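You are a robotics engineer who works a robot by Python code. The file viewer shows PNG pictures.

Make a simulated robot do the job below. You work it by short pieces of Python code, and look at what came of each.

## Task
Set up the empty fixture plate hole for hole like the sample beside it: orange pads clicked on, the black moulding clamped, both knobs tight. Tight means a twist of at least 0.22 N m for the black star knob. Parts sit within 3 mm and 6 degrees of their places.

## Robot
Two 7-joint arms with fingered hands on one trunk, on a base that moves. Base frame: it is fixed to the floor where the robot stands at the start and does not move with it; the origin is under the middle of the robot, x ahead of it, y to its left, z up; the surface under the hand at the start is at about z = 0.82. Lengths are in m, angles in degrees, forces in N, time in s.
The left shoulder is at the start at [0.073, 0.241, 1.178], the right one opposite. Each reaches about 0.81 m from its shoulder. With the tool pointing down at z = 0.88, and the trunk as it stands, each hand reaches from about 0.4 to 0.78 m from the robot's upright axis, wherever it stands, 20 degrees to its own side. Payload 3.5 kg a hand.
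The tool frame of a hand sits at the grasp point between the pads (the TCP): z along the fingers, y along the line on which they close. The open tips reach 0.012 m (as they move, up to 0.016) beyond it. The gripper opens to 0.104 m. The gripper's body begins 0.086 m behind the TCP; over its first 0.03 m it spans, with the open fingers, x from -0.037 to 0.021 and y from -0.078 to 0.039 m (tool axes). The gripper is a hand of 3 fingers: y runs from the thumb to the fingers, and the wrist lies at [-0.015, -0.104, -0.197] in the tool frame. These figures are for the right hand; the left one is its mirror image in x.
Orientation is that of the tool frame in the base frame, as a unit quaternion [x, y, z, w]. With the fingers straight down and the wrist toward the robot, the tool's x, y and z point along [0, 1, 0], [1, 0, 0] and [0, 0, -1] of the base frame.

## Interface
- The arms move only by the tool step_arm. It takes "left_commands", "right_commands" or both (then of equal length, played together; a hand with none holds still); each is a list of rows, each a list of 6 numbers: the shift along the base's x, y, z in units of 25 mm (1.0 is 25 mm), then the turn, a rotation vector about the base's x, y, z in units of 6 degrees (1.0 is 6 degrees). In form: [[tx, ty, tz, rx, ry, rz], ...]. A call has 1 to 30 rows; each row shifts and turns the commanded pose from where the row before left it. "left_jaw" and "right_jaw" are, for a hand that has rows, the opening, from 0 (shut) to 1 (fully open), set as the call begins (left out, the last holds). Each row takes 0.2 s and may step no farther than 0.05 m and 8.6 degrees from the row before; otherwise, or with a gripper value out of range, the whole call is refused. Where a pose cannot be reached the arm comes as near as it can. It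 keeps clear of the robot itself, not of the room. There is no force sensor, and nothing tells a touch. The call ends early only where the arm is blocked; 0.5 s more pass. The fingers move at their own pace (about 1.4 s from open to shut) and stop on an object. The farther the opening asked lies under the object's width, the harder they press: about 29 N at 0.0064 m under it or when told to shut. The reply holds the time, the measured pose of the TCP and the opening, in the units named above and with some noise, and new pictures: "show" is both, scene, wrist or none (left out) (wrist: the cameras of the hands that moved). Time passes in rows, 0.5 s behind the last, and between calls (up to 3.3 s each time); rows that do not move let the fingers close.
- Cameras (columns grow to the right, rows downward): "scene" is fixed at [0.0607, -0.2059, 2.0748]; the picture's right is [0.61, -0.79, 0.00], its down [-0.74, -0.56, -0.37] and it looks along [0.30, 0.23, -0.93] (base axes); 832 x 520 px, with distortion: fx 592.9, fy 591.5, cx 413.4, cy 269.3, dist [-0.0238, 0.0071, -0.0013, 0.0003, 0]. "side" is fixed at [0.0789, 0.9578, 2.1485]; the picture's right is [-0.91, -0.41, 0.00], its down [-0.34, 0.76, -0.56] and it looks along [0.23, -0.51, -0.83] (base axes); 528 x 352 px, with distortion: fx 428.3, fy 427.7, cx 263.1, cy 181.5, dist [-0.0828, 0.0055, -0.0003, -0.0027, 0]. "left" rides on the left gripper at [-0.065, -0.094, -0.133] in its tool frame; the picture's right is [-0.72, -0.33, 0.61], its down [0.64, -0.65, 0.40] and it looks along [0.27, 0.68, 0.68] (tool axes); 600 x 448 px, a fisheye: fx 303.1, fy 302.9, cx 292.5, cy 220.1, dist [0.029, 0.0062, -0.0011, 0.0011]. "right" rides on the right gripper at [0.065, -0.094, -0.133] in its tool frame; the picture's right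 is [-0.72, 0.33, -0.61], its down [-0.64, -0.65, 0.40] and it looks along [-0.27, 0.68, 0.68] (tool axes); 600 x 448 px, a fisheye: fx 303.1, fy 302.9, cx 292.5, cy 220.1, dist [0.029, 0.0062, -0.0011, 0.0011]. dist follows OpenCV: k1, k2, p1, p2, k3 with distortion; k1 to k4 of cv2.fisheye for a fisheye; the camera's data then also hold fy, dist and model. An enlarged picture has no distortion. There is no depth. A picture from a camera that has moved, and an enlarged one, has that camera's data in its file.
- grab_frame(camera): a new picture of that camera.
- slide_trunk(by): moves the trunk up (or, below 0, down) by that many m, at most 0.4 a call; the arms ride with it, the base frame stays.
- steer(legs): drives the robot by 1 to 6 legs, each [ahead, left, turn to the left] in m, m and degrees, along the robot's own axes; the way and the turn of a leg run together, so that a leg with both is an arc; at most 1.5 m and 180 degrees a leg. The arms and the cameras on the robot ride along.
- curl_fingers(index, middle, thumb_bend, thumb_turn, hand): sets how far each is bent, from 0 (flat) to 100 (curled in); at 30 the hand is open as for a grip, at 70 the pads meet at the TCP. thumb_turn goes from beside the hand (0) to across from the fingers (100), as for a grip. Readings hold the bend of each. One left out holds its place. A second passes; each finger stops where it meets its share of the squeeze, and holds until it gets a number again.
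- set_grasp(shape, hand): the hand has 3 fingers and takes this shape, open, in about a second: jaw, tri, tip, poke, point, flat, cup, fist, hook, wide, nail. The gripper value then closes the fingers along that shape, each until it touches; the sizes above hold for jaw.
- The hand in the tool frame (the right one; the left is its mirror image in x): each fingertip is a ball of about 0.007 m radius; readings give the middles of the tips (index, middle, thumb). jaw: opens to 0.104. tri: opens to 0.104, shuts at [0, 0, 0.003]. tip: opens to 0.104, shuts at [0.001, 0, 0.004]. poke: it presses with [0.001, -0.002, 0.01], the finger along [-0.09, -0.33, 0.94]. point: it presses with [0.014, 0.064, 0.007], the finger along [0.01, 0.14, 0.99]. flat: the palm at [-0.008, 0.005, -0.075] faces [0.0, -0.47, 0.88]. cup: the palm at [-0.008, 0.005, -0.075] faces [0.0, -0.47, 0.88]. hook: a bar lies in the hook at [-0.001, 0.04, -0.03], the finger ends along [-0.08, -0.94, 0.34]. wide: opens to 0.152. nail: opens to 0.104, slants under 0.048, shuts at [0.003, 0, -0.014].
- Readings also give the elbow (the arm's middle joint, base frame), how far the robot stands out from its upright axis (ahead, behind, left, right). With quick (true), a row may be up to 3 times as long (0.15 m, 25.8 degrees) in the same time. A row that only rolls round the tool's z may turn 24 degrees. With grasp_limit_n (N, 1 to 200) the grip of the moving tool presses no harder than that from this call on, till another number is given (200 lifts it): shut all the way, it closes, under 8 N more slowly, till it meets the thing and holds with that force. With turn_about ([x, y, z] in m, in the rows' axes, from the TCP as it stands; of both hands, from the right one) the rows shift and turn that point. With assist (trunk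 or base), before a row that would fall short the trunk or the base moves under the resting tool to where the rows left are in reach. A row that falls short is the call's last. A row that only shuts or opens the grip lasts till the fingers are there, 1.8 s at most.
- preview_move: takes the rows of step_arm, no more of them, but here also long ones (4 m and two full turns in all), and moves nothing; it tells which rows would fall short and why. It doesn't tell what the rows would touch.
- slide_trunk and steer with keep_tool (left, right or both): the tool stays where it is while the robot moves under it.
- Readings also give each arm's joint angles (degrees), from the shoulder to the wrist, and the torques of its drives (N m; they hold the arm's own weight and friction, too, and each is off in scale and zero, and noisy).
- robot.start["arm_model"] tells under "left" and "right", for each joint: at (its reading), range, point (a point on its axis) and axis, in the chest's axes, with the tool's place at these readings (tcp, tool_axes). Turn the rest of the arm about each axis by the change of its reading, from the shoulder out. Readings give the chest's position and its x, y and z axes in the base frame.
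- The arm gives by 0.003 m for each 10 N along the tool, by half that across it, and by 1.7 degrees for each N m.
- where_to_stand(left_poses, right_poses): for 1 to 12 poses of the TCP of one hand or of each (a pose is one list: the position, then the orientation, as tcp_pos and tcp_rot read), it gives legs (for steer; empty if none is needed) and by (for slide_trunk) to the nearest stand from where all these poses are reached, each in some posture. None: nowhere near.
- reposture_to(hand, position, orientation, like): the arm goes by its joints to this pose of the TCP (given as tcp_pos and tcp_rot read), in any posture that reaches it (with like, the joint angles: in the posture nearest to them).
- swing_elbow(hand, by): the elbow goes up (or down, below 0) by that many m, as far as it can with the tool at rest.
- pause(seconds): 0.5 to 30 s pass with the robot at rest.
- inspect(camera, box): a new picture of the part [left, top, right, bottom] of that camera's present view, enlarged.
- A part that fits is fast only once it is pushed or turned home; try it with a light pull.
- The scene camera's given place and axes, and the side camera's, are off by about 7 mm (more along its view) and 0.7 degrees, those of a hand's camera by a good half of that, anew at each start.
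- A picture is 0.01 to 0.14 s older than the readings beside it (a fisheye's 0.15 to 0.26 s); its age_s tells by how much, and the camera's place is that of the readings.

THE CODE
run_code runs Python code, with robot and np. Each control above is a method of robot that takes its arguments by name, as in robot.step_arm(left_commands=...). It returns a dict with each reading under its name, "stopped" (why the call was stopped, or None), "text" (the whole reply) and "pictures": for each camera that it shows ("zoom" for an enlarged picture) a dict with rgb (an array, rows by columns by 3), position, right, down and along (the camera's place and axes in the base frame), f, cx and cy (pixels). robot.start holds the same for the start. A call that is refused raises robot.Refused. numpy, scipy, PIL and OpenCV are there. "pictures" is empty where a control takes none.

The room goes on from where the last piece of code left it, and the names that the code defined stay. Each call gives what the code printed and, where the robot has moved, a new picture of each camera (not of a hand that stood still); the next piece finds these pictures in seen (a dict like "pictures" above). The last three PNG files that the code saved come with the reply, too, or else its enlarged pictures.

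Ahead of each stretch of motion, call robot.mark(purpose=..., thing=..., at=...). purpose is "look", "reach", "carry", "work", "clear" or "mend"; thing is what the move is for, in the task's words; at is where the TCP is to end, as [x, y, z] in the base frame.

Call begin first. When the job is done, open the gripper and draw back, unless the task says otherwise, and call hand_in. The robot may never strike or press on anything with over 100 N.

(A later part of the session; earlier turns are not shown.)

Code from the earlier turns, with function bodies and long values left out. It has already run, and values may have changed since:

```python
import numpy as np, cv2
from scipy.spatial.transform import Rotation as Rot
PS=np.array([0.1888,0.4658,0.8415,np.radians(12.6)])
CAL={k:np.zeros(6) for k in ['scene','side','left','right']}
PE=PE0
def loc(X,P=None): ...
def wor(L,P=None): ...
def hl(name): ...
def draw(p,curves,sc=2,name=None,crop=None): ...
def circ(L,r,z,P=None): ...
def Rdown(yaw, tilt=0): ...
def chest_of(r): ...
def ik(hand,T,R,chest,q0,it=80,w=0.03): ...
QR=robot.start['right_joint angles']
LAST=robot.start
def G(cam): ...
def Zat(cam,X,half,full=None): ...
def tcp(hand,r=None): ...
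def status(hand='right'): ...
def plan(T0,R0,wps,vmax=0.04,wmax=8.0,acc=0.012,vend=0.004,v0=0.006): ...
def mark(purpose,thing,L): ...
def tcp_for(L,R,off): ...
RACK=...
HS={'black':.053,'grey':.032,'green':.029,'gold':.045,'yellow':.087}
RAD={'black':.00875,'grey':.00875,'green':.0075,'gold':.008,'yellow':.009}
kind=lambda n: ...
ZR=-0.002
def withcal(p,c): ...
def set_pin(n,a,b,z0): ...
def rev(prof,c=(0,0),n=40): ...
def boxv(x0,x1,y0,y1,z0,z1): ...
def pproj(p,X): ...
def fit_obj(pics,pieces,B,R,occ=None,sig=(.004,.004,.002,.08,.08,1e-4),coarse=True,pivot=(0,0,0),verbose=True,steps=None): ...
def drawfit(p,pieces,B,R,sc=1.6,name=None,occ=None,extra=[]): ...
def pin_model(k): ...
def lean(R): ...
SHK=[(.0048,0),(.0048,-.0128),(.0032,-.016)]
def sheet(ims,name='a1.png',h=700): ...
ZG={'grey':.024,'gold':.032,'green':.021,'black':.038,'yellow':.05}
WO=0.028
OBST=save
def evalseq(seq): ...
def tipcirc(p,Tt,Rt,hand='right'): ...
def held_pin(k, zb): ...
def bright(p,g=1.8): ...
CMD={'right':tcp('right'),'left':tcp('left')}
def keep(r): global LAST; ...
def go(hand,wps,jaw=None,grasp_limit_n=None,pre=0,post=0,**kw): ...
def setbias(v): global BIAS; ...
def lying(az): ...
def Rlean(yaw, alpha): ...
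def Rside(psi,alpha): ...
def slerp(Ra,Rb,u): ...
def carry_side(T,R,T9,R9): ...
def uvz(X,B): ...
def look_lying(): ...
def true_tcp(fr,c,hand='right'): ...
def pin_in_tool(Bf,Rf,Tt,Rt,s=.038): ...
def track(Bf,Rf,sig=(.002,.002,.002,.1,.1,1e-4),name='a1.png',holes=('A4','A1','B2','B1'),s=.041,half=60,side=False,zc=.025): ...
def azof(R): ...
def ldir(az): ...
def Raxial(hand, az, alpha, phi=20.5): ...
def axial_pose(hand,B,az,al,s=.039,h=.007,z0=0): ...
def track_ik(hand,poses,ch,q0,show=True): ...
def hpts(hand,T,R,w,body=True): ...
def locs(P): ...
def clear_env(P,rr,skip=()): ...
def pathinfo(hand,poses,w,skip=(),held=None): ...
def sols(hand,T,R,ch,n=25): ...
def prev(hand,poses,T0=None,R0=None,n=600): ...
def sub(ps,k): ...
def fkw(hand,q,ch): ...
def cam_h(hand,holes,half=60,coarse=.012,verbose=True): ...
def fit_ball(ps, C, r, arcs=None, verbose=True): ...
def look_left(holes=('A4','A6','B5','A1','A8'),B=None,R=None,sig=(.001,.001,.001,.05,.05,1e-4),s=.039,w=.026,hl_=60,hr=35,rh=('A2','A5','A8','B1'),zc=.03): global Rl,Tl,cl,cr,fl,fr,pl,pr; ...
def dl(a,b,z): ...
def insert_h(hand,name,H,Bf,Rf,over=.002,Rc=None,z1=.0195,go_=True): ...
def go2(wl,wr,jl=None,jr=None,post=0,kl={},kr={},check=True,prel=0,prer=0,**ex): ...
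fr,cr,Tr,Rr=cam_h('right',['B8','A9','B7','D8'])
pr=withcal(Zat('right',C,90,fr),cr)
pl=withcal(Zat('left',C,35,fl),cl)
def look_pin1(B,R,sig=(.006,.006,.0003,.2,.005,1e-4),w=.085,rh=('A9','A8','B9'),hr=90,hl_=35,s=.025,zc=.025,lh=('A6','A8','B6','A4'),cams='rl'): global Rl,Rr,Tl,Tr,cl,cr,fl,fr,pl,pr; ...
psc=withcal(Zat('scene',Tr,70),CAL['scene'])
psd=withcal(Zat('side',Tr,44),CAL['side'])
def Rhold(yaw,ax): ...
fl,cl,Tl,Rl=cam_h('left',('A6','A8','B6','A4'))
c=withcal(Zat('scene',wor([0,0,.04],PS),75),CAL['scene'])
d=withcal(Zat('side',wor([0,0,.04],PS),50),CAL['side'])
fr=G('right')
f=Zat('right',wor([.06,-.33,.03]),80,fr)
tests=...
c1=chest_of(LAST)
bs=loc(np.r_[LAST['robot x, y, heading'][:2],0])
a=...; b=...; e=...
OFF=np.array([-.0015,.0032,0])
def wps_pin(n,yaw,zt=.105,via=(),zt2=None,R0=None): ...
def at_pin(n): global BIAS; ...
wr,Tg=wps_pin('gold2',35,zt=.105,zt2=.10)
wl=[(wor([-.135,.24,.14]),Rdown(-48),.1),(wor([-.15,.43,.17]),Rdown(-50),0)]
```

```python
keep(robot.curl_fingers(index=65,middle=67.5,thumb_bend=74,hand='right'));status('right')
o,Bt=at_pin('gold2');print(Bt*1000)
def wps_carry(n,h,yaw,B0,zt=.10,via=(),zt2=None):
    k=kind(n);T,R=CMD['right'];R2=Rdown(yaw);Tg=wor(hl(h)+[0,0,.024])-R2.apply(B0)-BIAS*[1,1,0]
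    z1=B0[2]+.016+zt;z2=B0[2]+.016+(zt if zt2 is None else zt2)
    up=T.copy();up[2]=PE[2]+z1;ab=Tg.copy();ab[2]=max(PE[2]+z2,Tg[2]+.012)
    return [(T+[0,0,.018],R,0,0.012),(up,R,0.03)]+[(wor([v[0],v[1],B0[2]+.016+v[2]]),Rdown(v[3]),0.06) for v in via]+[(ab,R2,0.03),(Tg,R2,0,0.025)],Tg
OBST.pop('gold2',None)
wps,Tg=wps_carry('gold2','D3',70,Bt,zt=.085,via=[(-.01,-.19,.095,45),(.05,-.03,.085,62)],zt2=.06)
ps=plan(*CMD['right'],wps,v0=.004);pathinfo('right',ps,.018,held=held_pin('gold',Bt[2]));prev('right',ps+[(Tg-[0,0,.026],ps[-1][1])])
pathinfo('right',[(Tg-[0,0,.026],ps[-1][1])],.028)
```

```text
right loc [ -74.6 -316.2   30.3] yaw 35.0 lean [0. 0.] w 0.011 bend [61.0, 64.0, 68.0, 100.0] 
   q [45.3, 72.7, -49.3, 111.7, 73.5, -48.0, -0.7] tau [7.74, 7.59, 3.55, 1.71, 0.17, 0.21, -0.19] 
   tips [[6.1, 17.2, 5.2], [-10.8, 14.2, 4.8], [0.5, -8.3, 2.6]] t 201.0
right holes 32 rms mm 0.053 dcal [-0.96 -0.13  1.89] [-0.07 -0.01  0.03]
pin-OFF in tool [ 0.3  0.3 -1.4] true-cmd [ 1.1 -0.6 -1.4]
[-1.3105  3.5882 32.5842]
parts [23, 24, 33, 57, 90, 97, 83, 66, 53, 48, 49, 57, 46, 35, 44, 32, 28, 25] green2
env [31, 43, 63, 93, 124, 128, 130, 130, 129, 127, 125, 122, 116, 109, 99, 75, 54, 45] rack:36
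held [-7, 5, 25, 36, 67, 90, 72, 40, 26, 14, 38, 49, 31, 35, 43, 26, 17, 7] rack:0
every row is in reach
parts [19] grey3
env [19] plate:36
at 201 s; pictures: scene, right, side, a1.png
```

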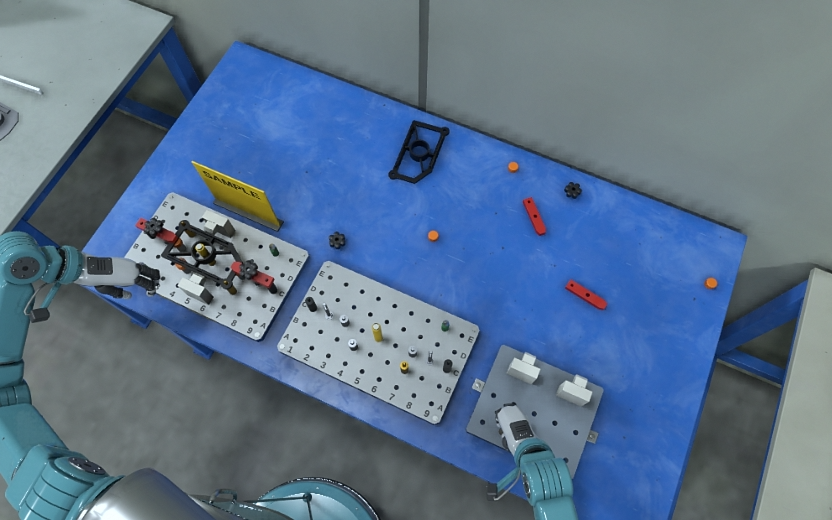

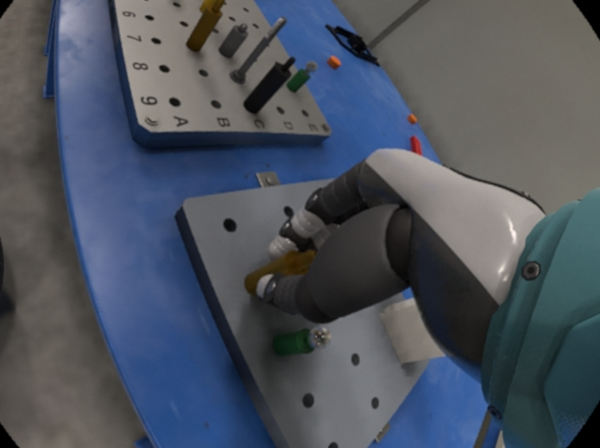

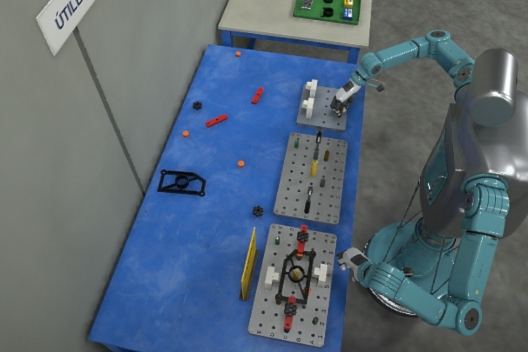

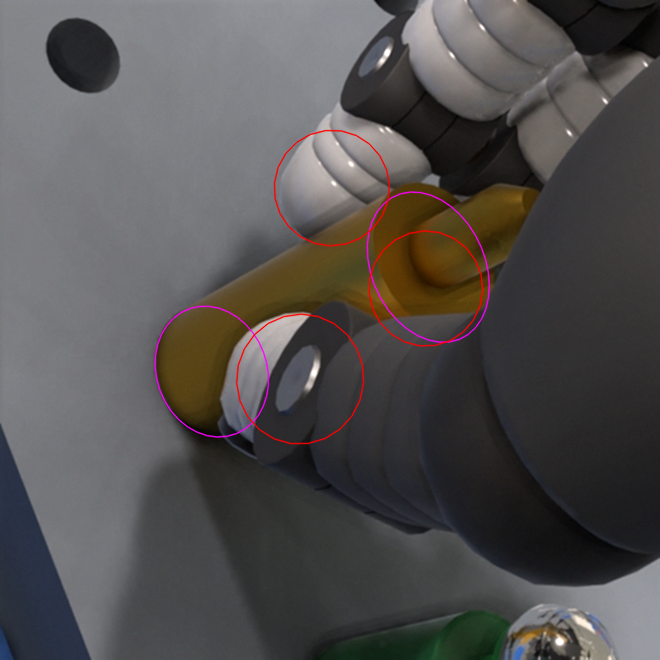

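```python
T,R=CMD['right'];mark('carry','gold pin',loc(Tg))
go('right',[(T+[0,0,.018],R,0,.012),(T+[0,0,.04],R,0,.02)],v0=.004,vend=.018);status('right')
def look_held(k,B,R,sig=(.003,.003,.003,.1,.1,1e-4),rh=('B8','D7','B5','A9'),lh=('B3','C7','A1'),cams='rl',s=.03,hr=55,hl_=28,model=None,w=.014,zc=.015,extra=[],verbose=True):
    global fl,cl,Tl,Rl,fr,cr,Tr,Rr,pl,pr,psd,psc
    fr,cr,Tr,Rr=cam_h('right',rh,verbose=verbose);C=B+R.apply([0,0,zc]);P={}
    pr=P['r']=withcal(Zat('right',C,hr,fr),cr)
    if 'l' in cams: fl,cl,Tl,Rl=cam_h('left',lh,half=50,coarse=.016,verbose=verbose);pl=P['l']=withcal(Zat('left',C,hl_,fl),cl)
    if 's' in cams: psd=P['s']=withcal(Zat('side',C,44),CAL['side'])
    if 'c' in cams: psc=P['c']=withcal(Zat('scene',C,70),CAL['scene'])
    occ=hpts('right',Tr,Rr,w,False);m=pin_model(k) if model is None else model
    Bf,Rf,_=fit_obj([P[c] for c in cams],m,B,R,occ,sig=sig,pivot=(0,0,s))
    ax=Rr.inv().apply(Rf.apply([0,0,1]));b=Rr.inv().apply(Bf-Tr);g=b+ax*(.0038-b[2])/ax[2]
    print('base',(loc(Bf)*1000).round(1),'lean',lean(Rf).round(1),'axis at tips',(g*1000).round(1),'base in tool',(b*1000).round(1),'true-cmd',((loc(Tr)-loc(CMD['right'][0]))*1000).round(1))
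    ims=[]
    for c in cams[:3]:
        p=P[c]
        if c in 'rl': ims.append(drawfit(bright(p,1.3),m,Bf,Rf,1.2,None,occ,tipcirc(p,Tr,Rr)+extra))
        else:
            im=drawfit(p,m,Bf,Rf,2.5,None,occ,extra);u=(pproj(p,C)*2.5).astype(int);x0=np.clip(u[0]-280,0,im.shape[1]-560);y0=np.clip(u[1]-360,0,im.shape[0]-720);ims.append(im[y0:y0+720,x0:x0+560])
    sheet(ims,'a1.png',h=700);return Bf,Rf
Tq,Rq=tcp('right');Bf,Rf=look_held('gold',Tq+Rq.apply(Bt),Rot.identity(),cams='rs')
```

```text
right loc [ -73.8 -315.8   71.2] yaw 35.0 lean [0. 0.] w 0.01 bend [63.0, 64.0, 69.0, 100.0] 
   q [48.9, 74.4, -46.6, 114.3, 77.0, -53.2, 0.2] tau [8.73, 6.75, 4.41, 1.34, 0.27, 0.47, -0.11] 
   tips [[7.3, 15.7, 5.0], [-10.8, 14.2, 4.8], [-0.7, -8.4, 3.1]] t 202.1
right holes 36 rms mm 0.064 dcal [-0.18  1.    2.77] [ 0.16  0.08 -0.02]
fit [(84, 0.75, 0.0), (37, 0.26, 0.25)]
base [ -71.  -315.3   37.4] lean [3.6 1.7] axis at tips [-1.5  5.   3.8] base in tool [-1.2  3.  32.3] true-cmd [ 0.6 -0.7 -2.2]
at 202 s; pictures: scene, right, side, a1.png
```

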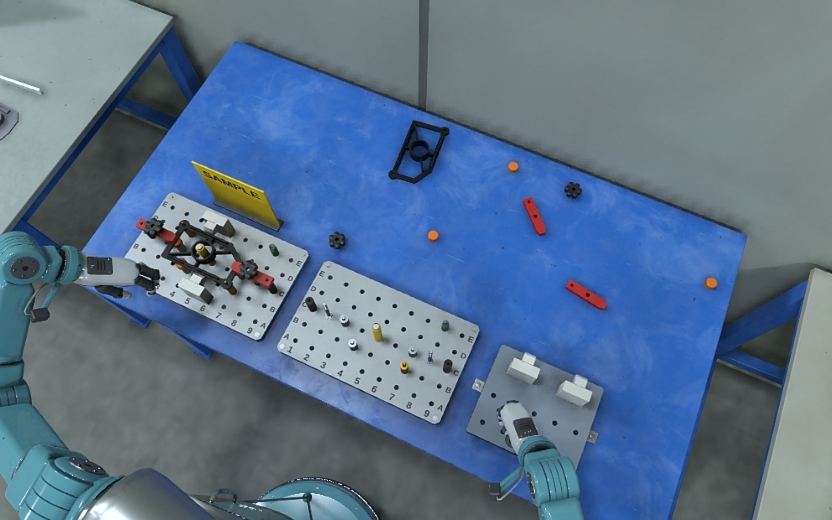

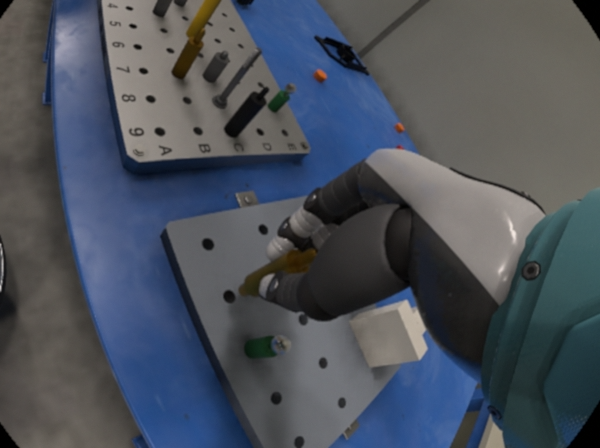

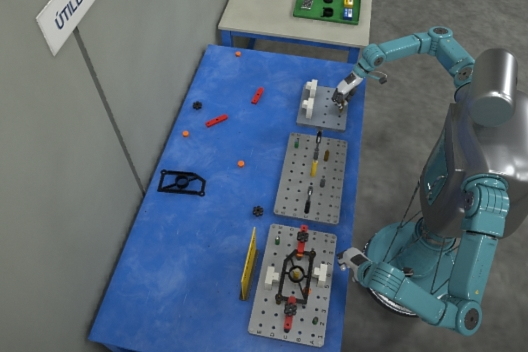

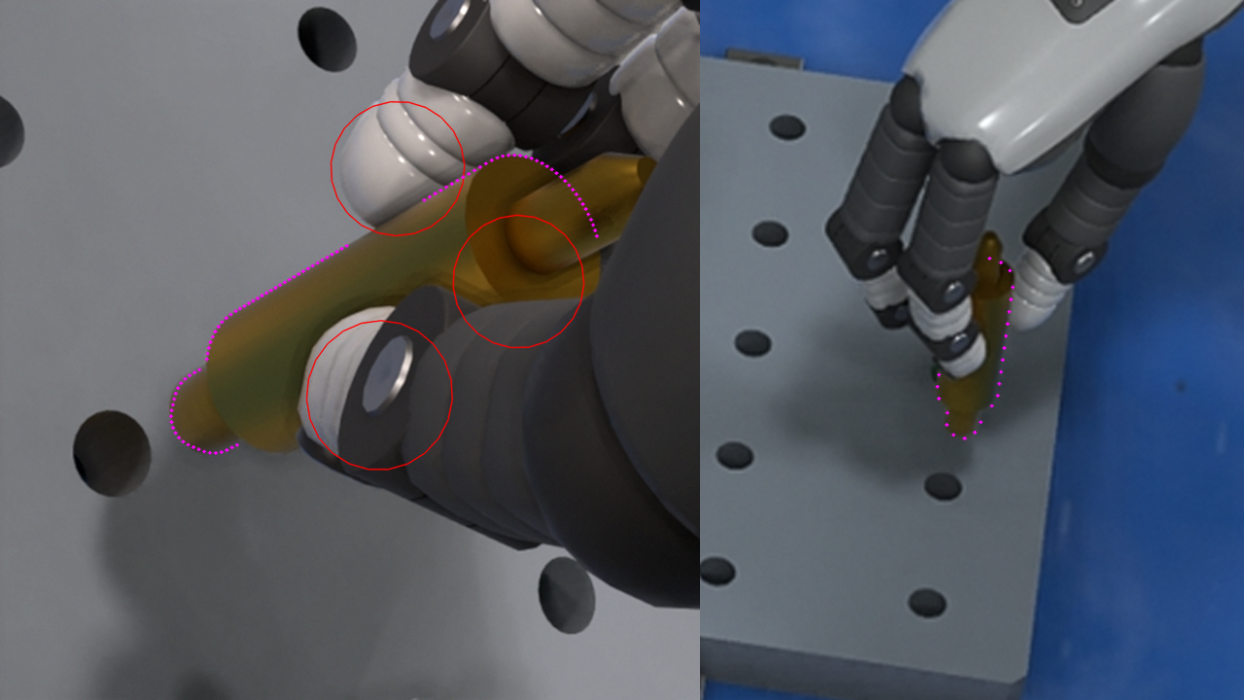

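```python
def carry_to(name,h,yaw,Bf,Rf,via,zt2=.05,held=None,z=.024,dry=False,H=None,first=None):
    T,R=CMD['right'];ax=Rr.inv().apply(Rf.apply([0,0,1]));b=Rr.inv().apply(Bf-Tr)
    R2=Rhold(yaw,ax);H=hl(h) if H is None else H;Tg=wor(H+[0,0,z])-R2.apply(b)-BIAS*[1,1,0]
    ab=Tg.copy();ab[2]=max(PE[2]+b[2]+.016+zt2,Tg[2]+.012)
    wps=(first or [])+[(wor([v[0],v[1],b[2]+.016+v[2]]),Rdown(v[3]),.05) for v in via]+[(ab,R2,.03),(Tg,R2,0,.025)]
    ps=plan(T,R,wps,v0=.015);pathinfo('right',ps,.018,held=held)
    if prev('right',sub(ps,1 if len(ps)<29 else 2)+[(Tg-[0,0,z+.002],R2)]) and not dry:
        mark('carry',name,loc(Tg));go('right',wps,v0=.015,post=2);status('right');return True
setbias([1,0,0])
if carry_to('gold pin','D3',70,Bf,Rf,[(-.06,-.29,.085,38),(.0,-.17,.10,48),(.05,-.03,.088,62)],zt2=.06,held=held_pin('gold',.0323)):
    Bf,Rf=look_held('gold',wor(hl('D3')+[0,0,.024]),Rot.identity(),rh=('B2','D2','A3','E2'),extra=[(circ(hl('D3'),.0052,0),(0,255,0))]);print('base-hole',((loc(Bf)-hl('D3'))*1000).round(1))
```

```text
parts [49, 77, 95, 83, 69, 58, 53, 53, 60, 48, 35, 42, 32, 28, 25] grey3
env [80, 107, 125, 131, 133, 134, 132, 129, 125, 119, 109, 97, 73, 52, 43] plate:36
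held [39, 62, 88, 72, 42, 31, 19, 40, 51, 33, 35, 43, 27, 16, 7] plate:0
every row is in reach
right loc [36.6 75.2 56.4] yaw 70.0 lean [1.94 3.37] w 0.0099 bend [63.0, 64.0, 69.0, 100.0] 
   q [73.7, 2.7, -61.9, 59.4, 70.7, -60.1, -25.4] tau [15.01, -3.57, 3.03, 3.06, 0.4, 0.6, -0.22] 
   tips [[7.3, 15.7, 5.0], [-10.8, 14.2, 4.8], [-0.4, -7.2, 2.9]] t 205.8
right holes 10 rms mm 0.017 dcal [0.62 0.92 0.93] [ 0.01 -0.06  0.01]
left holes 48 rms mm 0.073 dcal [-0.86  0.1   0.99] [-0.23  0.17  0.05]
fit [(77, 0.6, -0.02), (136, 0.55, 0.04)]
base [41.8 80.4 22.7] lean [-0.5 -0.2] axis at tips [-2.   5.4  3.8] base in tool [-1.9  3.6 33.6] true-cmd [ 1.9  0.1 -0. ]
base-hole [ 1.8  0.4 22.7]
at 206 s; pictures: scene, right, side, a1.png
```

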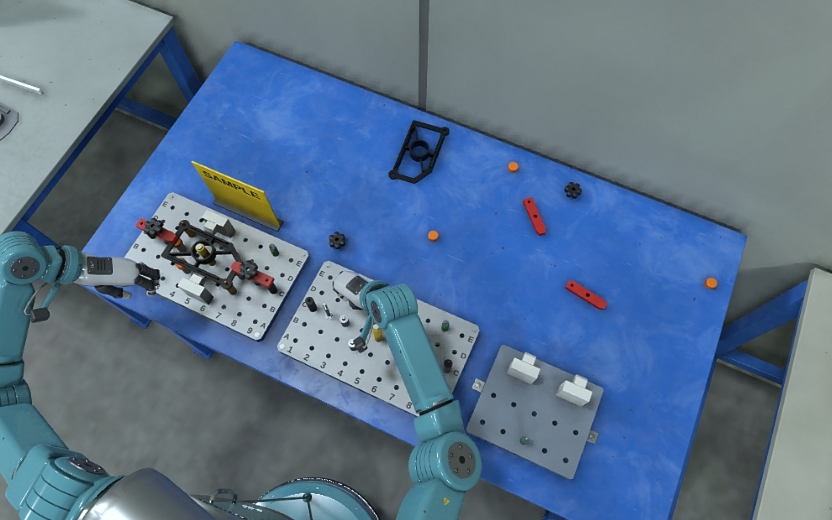

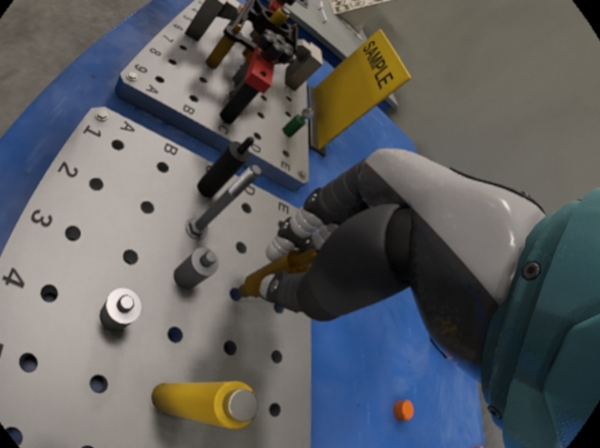

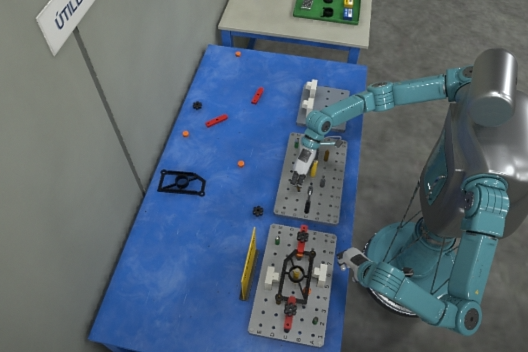

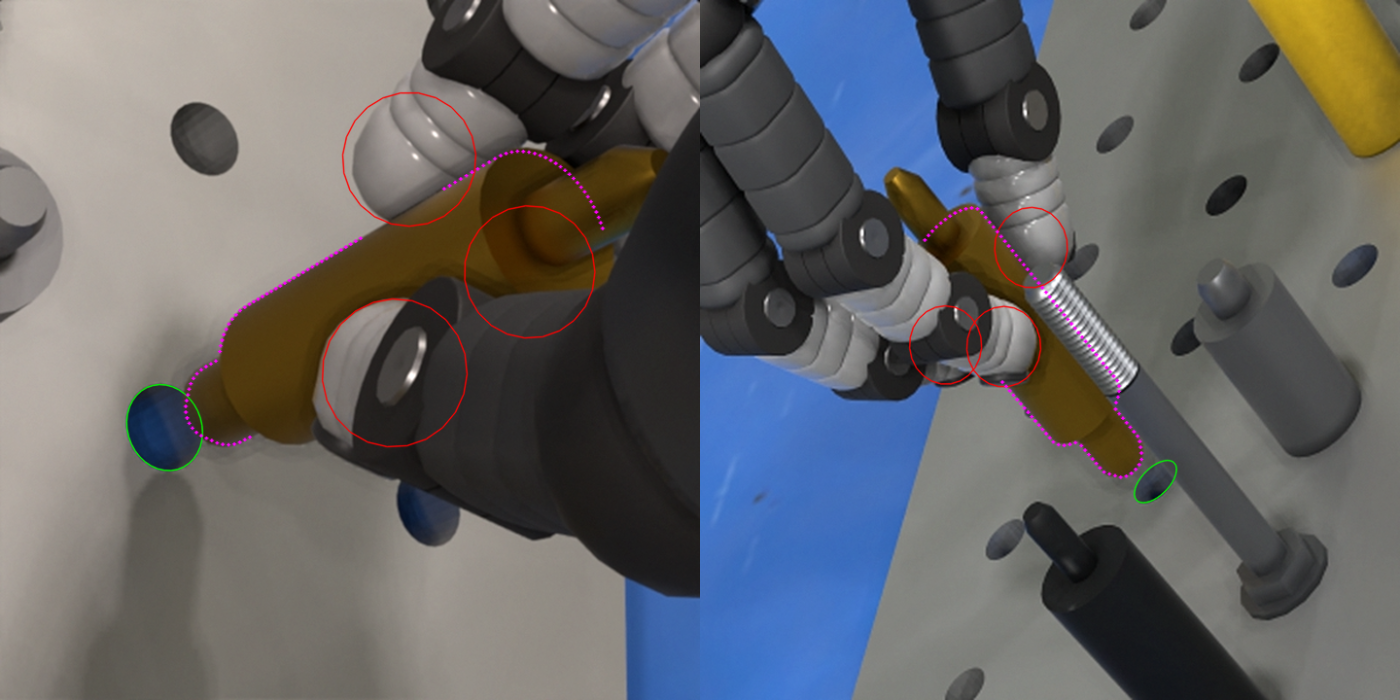

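```python
insert_h('right','gold pin',wor(hl('D3')),Bf,Rf)
Bf,Rf=look_held('gold',wor(hl('D3')+[0,0,.001]),Rot.identity(),sig=(.002,.002,.004,.05,.05,1e-4),rh=('B2','D2','A3','E2'),model=pin_model('gold')[:1],s=.015)
```

```text
parts [22, 20, 19, 17, 17, 17] grey3
env [39, 36, 33, 28, 23, 18] plate:36
every row is in reach
right loc [35.3 74.7 33.5] yaw 70.0 lean [1.69 3.33] w 0.0099 bend [63.0, 64.0, 69.0, 100.0] 
   q [71.8, 2.0, -62.2, 57.2, 70.5, -58.3, -27.6] tau [14.02, -2.83, 2.1, 2.56, 0.3, 0.19, -0.18] 
   tips [[7.3, 15.7, 5.0], [-10.8, 14.2, 4.8], [-0.4, -7.2, 2.9]] t 207.3
right holes 9 rms mm 0.014 dcal [1.15 1.72 0.22] [-0.01 -0.06  0.04]
left holes 44 rms mm 0.091 dcal [-1.09  0.07  1.43] [-0.23  0.2   0.04]
fit [(62, 0.78, -0.0), (78, 0.31, 0.02)]
base [39.7 79.3  0.3] lean [2.9 1.9] axis at tips [-2.6  6.5  3.8] base in tool [-1.4  3.3 33.2] true-cmd [ 2.2 -0.5  1.9]
at 207 s; pictures: scene, right, side, a1.png
```

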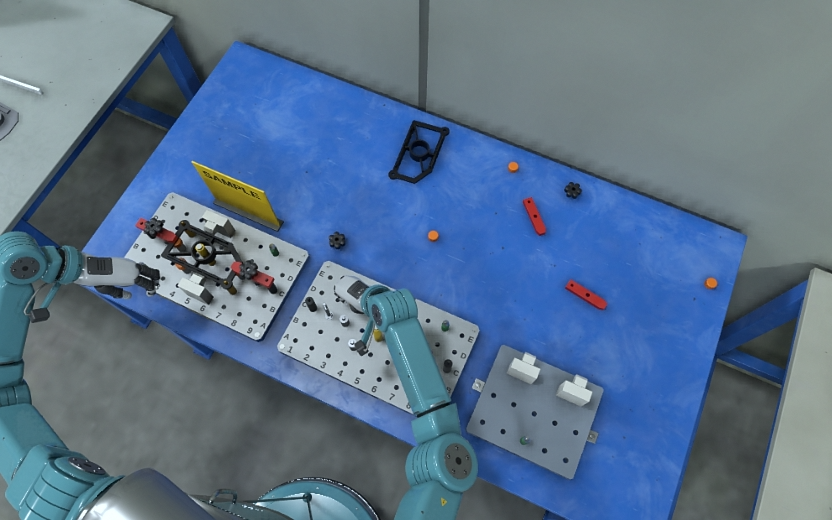

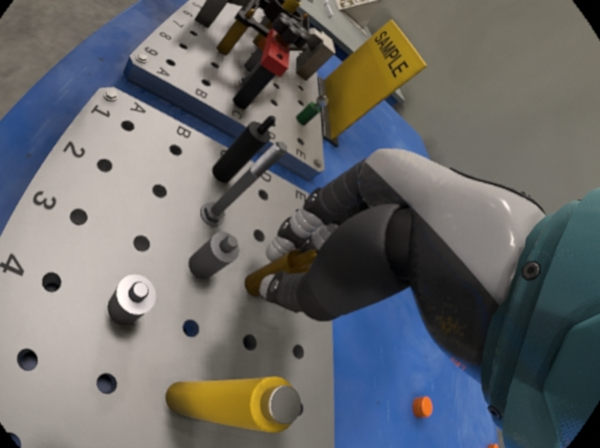

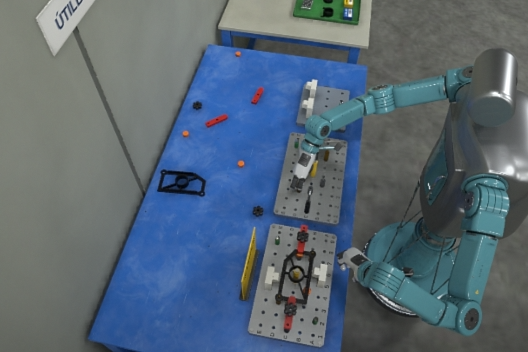

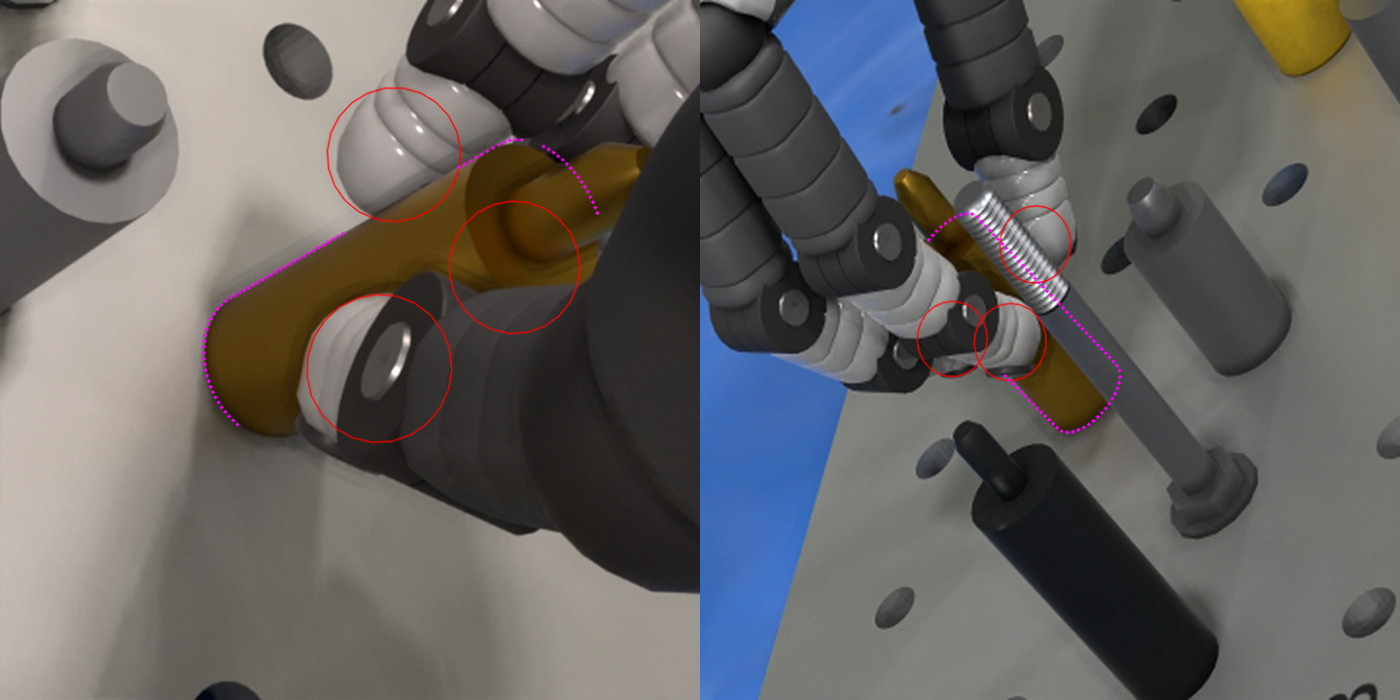

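```python
set_pin('gold2',.04,.08,0);setbias([1.1,-.6,-1])
wr,Tg=wps_pin('green2',35,zt=.115,via=[(.03,-.12,.125,55)],zt2=.085)
ps=plan(*CMD['right'],wr);pathinfo('right',ps,.028,skip=['gold2','green2'])
if prev('right',ps):
    mark('reach','green pin',loc(Tg));go('right',wr,jaw=WO/.104,pre=2,post=2);status('right');o,Bt=at_pin('green2')
```

```text
parts [19, 27, 36, 27, 27, 39, 37, 32, 34, 37, 51, 61, 64, 73, 75, 67, 63, 63] grey3
env [30, 53, 88, 104, 106, 108, 110, 110, 107, 101, 97, 91, 85, 79, 61, 40, 21, 11] rack:36
every row is in reach
right loc [ -73.7 -361.1   19.9] yaw 35.3 lean [ 0.1  -0.06] w 0.0283 bend [59.0, 59.0, 59.0, 100.0] 
   q [40.3, 75.8, -45.9, 105.7, 82.7, -44.3, -13.4] tau [6.91, 7.9, 3.9, 1.41, 0.36, 0.39, -0.21] 
   tips [[5.5, 21.3, 3.8], [-10.8, 20.7, 4.2], [1.0, -20.8, 3.5]] t 211.8
right holes 31 rms mm 0.062 dcal [-0.61 -1.36 -0.08] [ 0.06  0.08 -0.  ]
pin-OFF in tool [-0.8  0.4  0.5] true-cmd [ 0.3 -0.2 -0.5]
at 212 s; pictures: scene, right, side, a1.png
```

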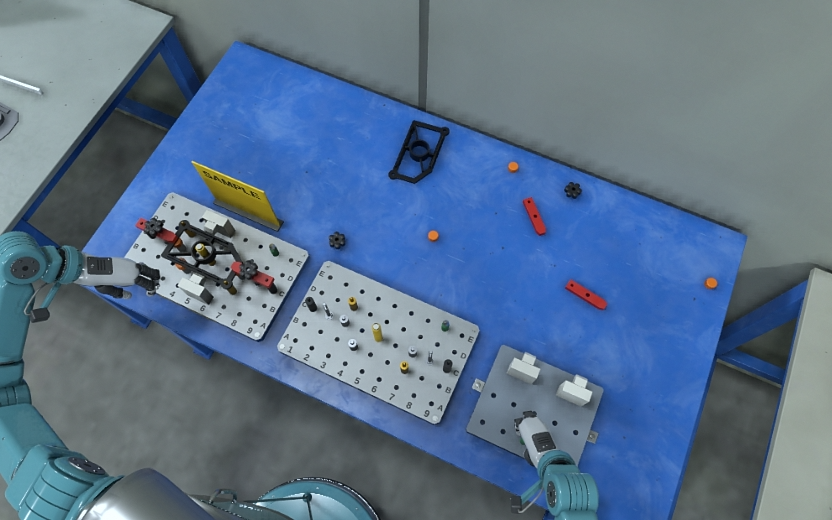

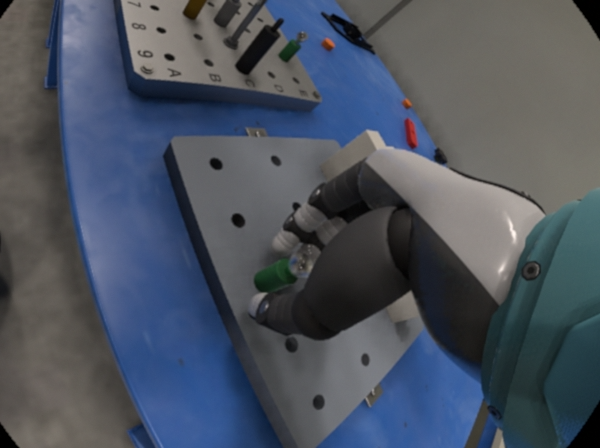

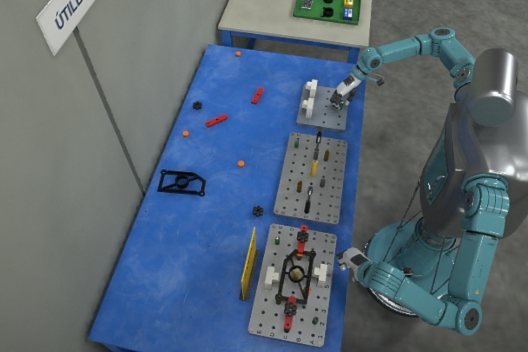

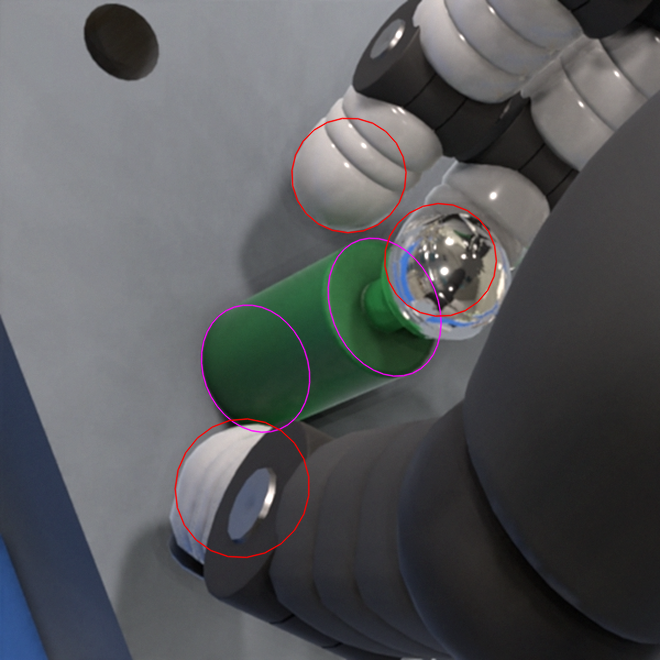

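```python
keep(robot.curl_fingers(index=66,middle=67.5,thumb_bend=75,hand='right'));status('right')
tp=np.array(LAST['right_fingertips']);assert abs(tp[0,1]-tp[1,1])<.005 and tp[2,1]>-.012
OBST.pop('green2',None);T,R=CMD['right'];Bt=np.array([-.0022,.0034,Bt[2]])
R2=Rhold(32,np.array([0,.04,-1])/1.0008);Tg=wor(hl('A2')+[0,0,.024])-R2.apply(Bt)-dl(.001,0,0)
wps=[(T+[0,0,.018],R,0,.012),(T+[0,0,.062],R,.03),(wor([-.10,-.16,.088]),Rdown(33),.06),(wor([-.10,.02,.085]),Rdown(32),.06),(Tg+[0,0,.03],R2,.02),(Tg,R2,0,.02)]
ps=plan(T,R,wps,v0=.004);pathinfo('right',ps,.016,held=held_pin('green',Bt[2]))
if prev('right',ps+[(Tg-[0,0,.026],R2)]):
    mark('carry','green pin',loc(Tg));go('right',wps,v0=.004,post=2);status('right')
    Bf,Rf=look_held('green',wor(hl('A2')+[0,0,.024]),Rot.identity(),s=.018,rh=('A1','B1','A3','B3'),extra=[(circ(hl('A2'),.0052,0),(0,255,0))],zc=.01);print('base-hole',((loc(Bf)-hl('A2'))*1000).round(1))
```

```text
right loc [ -73.2 -360.4   20.9] yaw 35.3 lean [ 0.1  -0.06] w 0.0088 bend [62.0, 64.0, 69.0, 100.0] 
   q [40.4, 75.9, -45.9, 105.7, 82.7, -44.4, -13.4] tau [7.27, 8.89, 4.08, 1.47, 0.32, 0.33, -0.16] 
   tips [[5.9, 16.4, 4.4], [-10.6, 13.5, 4.3], [2.0, -7.6, 3.7]] t 213.1
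parts [66, 68, 74, 85, 90, 97, 75, 61, 57, 38, 34, 52, 49, 44, 51, 39, 31, 29] studC2
env [20, 32, 52, 73, 74, 75, 77, 75, 75, 75, 75, 74, 73, 70, 67, 62, 43, 34] rack:36
held [-8, 4, 24, 45, 47, 48, 52, 48, 48, 48, 44, 46, 45, 42, 40, 35, 16, 7] rack:0
every row is in reach
right loc [-84.9 118.9  45.1] yaw 32.0 lean [2.   1.25] w 0.0085 bend [63.0, 65.0, 68.0, 100.0] 
   q [63.2, 1.2, -72.4, 96.5, 24.6, -81.9, 49.5] tau [11.23, -4.63, 2.75, 3.22, -0.53, 0.37, -0.14] 
   tips [[5.6, 14.3, 4.3], [-10.6, 13.5, 4.3], [0.2, -8.1, 3.0]] t 217.2
right holes 8 rms mm 0.026 dcal [ 0.98 -0.99 -0.09] [-0.09 -0.07 -0.04]
left holes 24 rms mm 0.064 dcal [-0.86  0.07  1.17] [-0.23  0.19  0.05]
fit [(59, 0.81, 0.01), (123, 0.63, -0.02)]
base [-78.8 121.   23.6] lean [1.4 0.2] axis at tips [-2.   5.2  3.8] base in tool [-1.8  4.  22.6] true-cmd [ 1.9  0.4 -0.3]
base-hole [ 1.2  1.  23.6]
at 217 s; pictures: scene, right, side, a1.png
```

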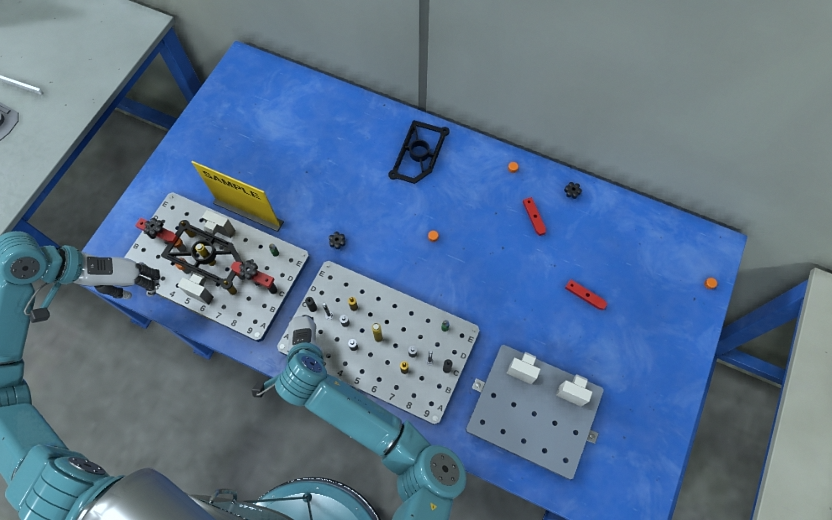

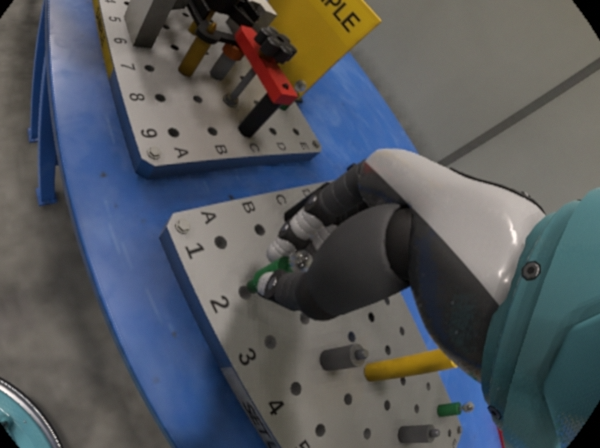

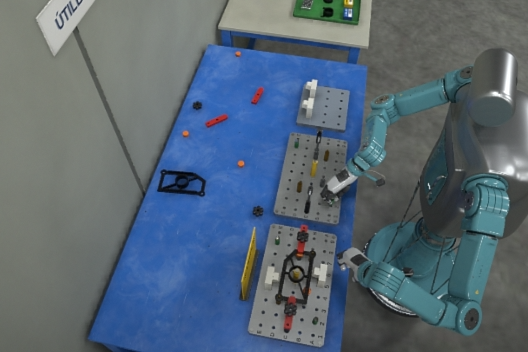

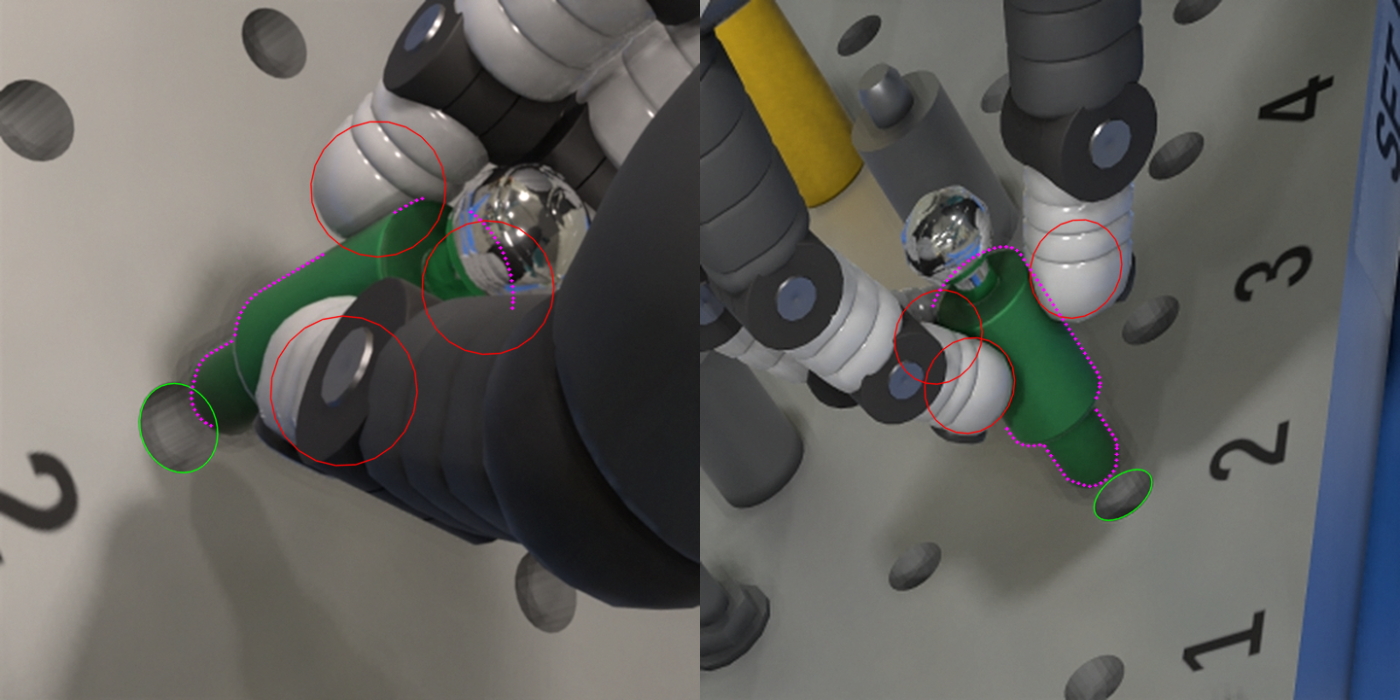

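```python
insert_h('right','green pin',wor(hl('A2')),Bf,Rf)
Bf,Rf=look_held('green',wor(hl('A2')+[0,0,.001]),Rot.identity(),sig=(.002,.002,.004,.05,.05,1e-4),rh=('A1','B1','A3','B3'),model=pin_model('green')[:1],s=.015,zc=.01)
set_pin('green2',-.08,.12,0)
# block model: origin under the centre, x toward the nose, y along the length
def blk_model(L=.0275,W=.0105,H=.062,nz0=.034,nz1=.058,nl=.0325,nw=.012,ch=.006,shank=True):
    nose=np.array([[x,y,z] for y in(-nw,nw) for x,z in[(0,nz0),(0,nz1),(nl-ch,nz0),(nl-ch,nz1),(nl,nz0+ch*.3),(nl,nz1-ch)]])
    return [boxv(-W,W,-L,L,0,H),nose]+([rev(SHK,(0,s*.02)) for s in(-1,1)] if shank else [])
def Ryaw(d): return Rot.from_euler('z',d+np.degrees(PE[3]),degrees=True)
a=withcal(Zat('scene',wor([.06,-.36,.03]),70),CAL['scene']);b=withcal(Zat('side',wor([.06,-.36,.03]),44),CAL['side']);e=withcal(Zat('left',wor([.06,-.36,.03]),40,fl),cl)
BL_=[]
for bb in (-.305,-.415):
    B,R,_=fit_obj([a,b,e],blk_model(shank=False)[:1],wor([.055,bb,ZR]),Ryaw(0),None,sig=(.002,.002,.001,.01,.01,.03));BL_.append((B,R));print(loc(B)*1000,np.degrees((R*Ryaw(0).inv()).as_rotvec()))
ims=[]
for p in (a,b,e):
    im=drawfit(p,blk_model(shank=False),*BL_[0],1.6);im2=drawfit(p,blk_model(shank=False),*BL_[1],1.6);m=(im2!=draw(p,[],1.6)).any(2);im[m]=im2[m];ims.append(im)
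sheet(ims[:2],'a2.png',h=620);sheet(ims[2:],'a3.png',h=800)
```

```text
parts [31, 32, 32, 32, 32, 32] studC2
env [29, 26, 23, 18, 13, 8] plate:36
every row is in reach
right loc [-86.8 117.6  21.8] yaw 32.1 lean [3.37 1.41] w 0.0084 bend [63.0, 65.0, 68.0, 100.0] 
   q [60.6, 2.1, -74.4, 95.9, 20.9, -78.7, 50.3] tau [9.05, -4.04, 1.89, 3.11, -0.11, 0.3, -0.12] 
   tips [[5.6, 14.3, 4.3], [-10.6, 13.5, 4.3], [0.2, -8.1, 3.0]] t 218.9
right holes 7 rms mm 0.013 dcal [ 0.02 -0.17  0.85] [-0.09 -0.07 -0.16]
left holes 18 rms mm 0.089 dcal [-0.96 -0.37  0.74] [-0.25  0.17  0.07]
fit [(48, 0.84, 0.01), (101, 0.76, 0.05)]
base [-80.2 119.8  -0.2] lean [0.9 0. ] axis at tips [-2.1  5.1  3.8] base in tool [-1.8  3.7 22.1] true-cmd [2.  0.3 1.1]
fit [(178, 0.85, -0.02), (102, 0.59, -0.12), (97, 0.16, -0.18)]
[  54.7912 -304.7074   -1.9199] [0.271  0.0725 0.0391]
fit [(187, 0.9, -0.02), (89, 0.48, -0.21), (16, 0.11, -0.02)]
[  54.8421 -415.0708   -2.0857] [ 0.0186 -0.0287 -0.0509]
at 219 s; pictures: scene, right, side, a1.png, a2.png, a3.png
```

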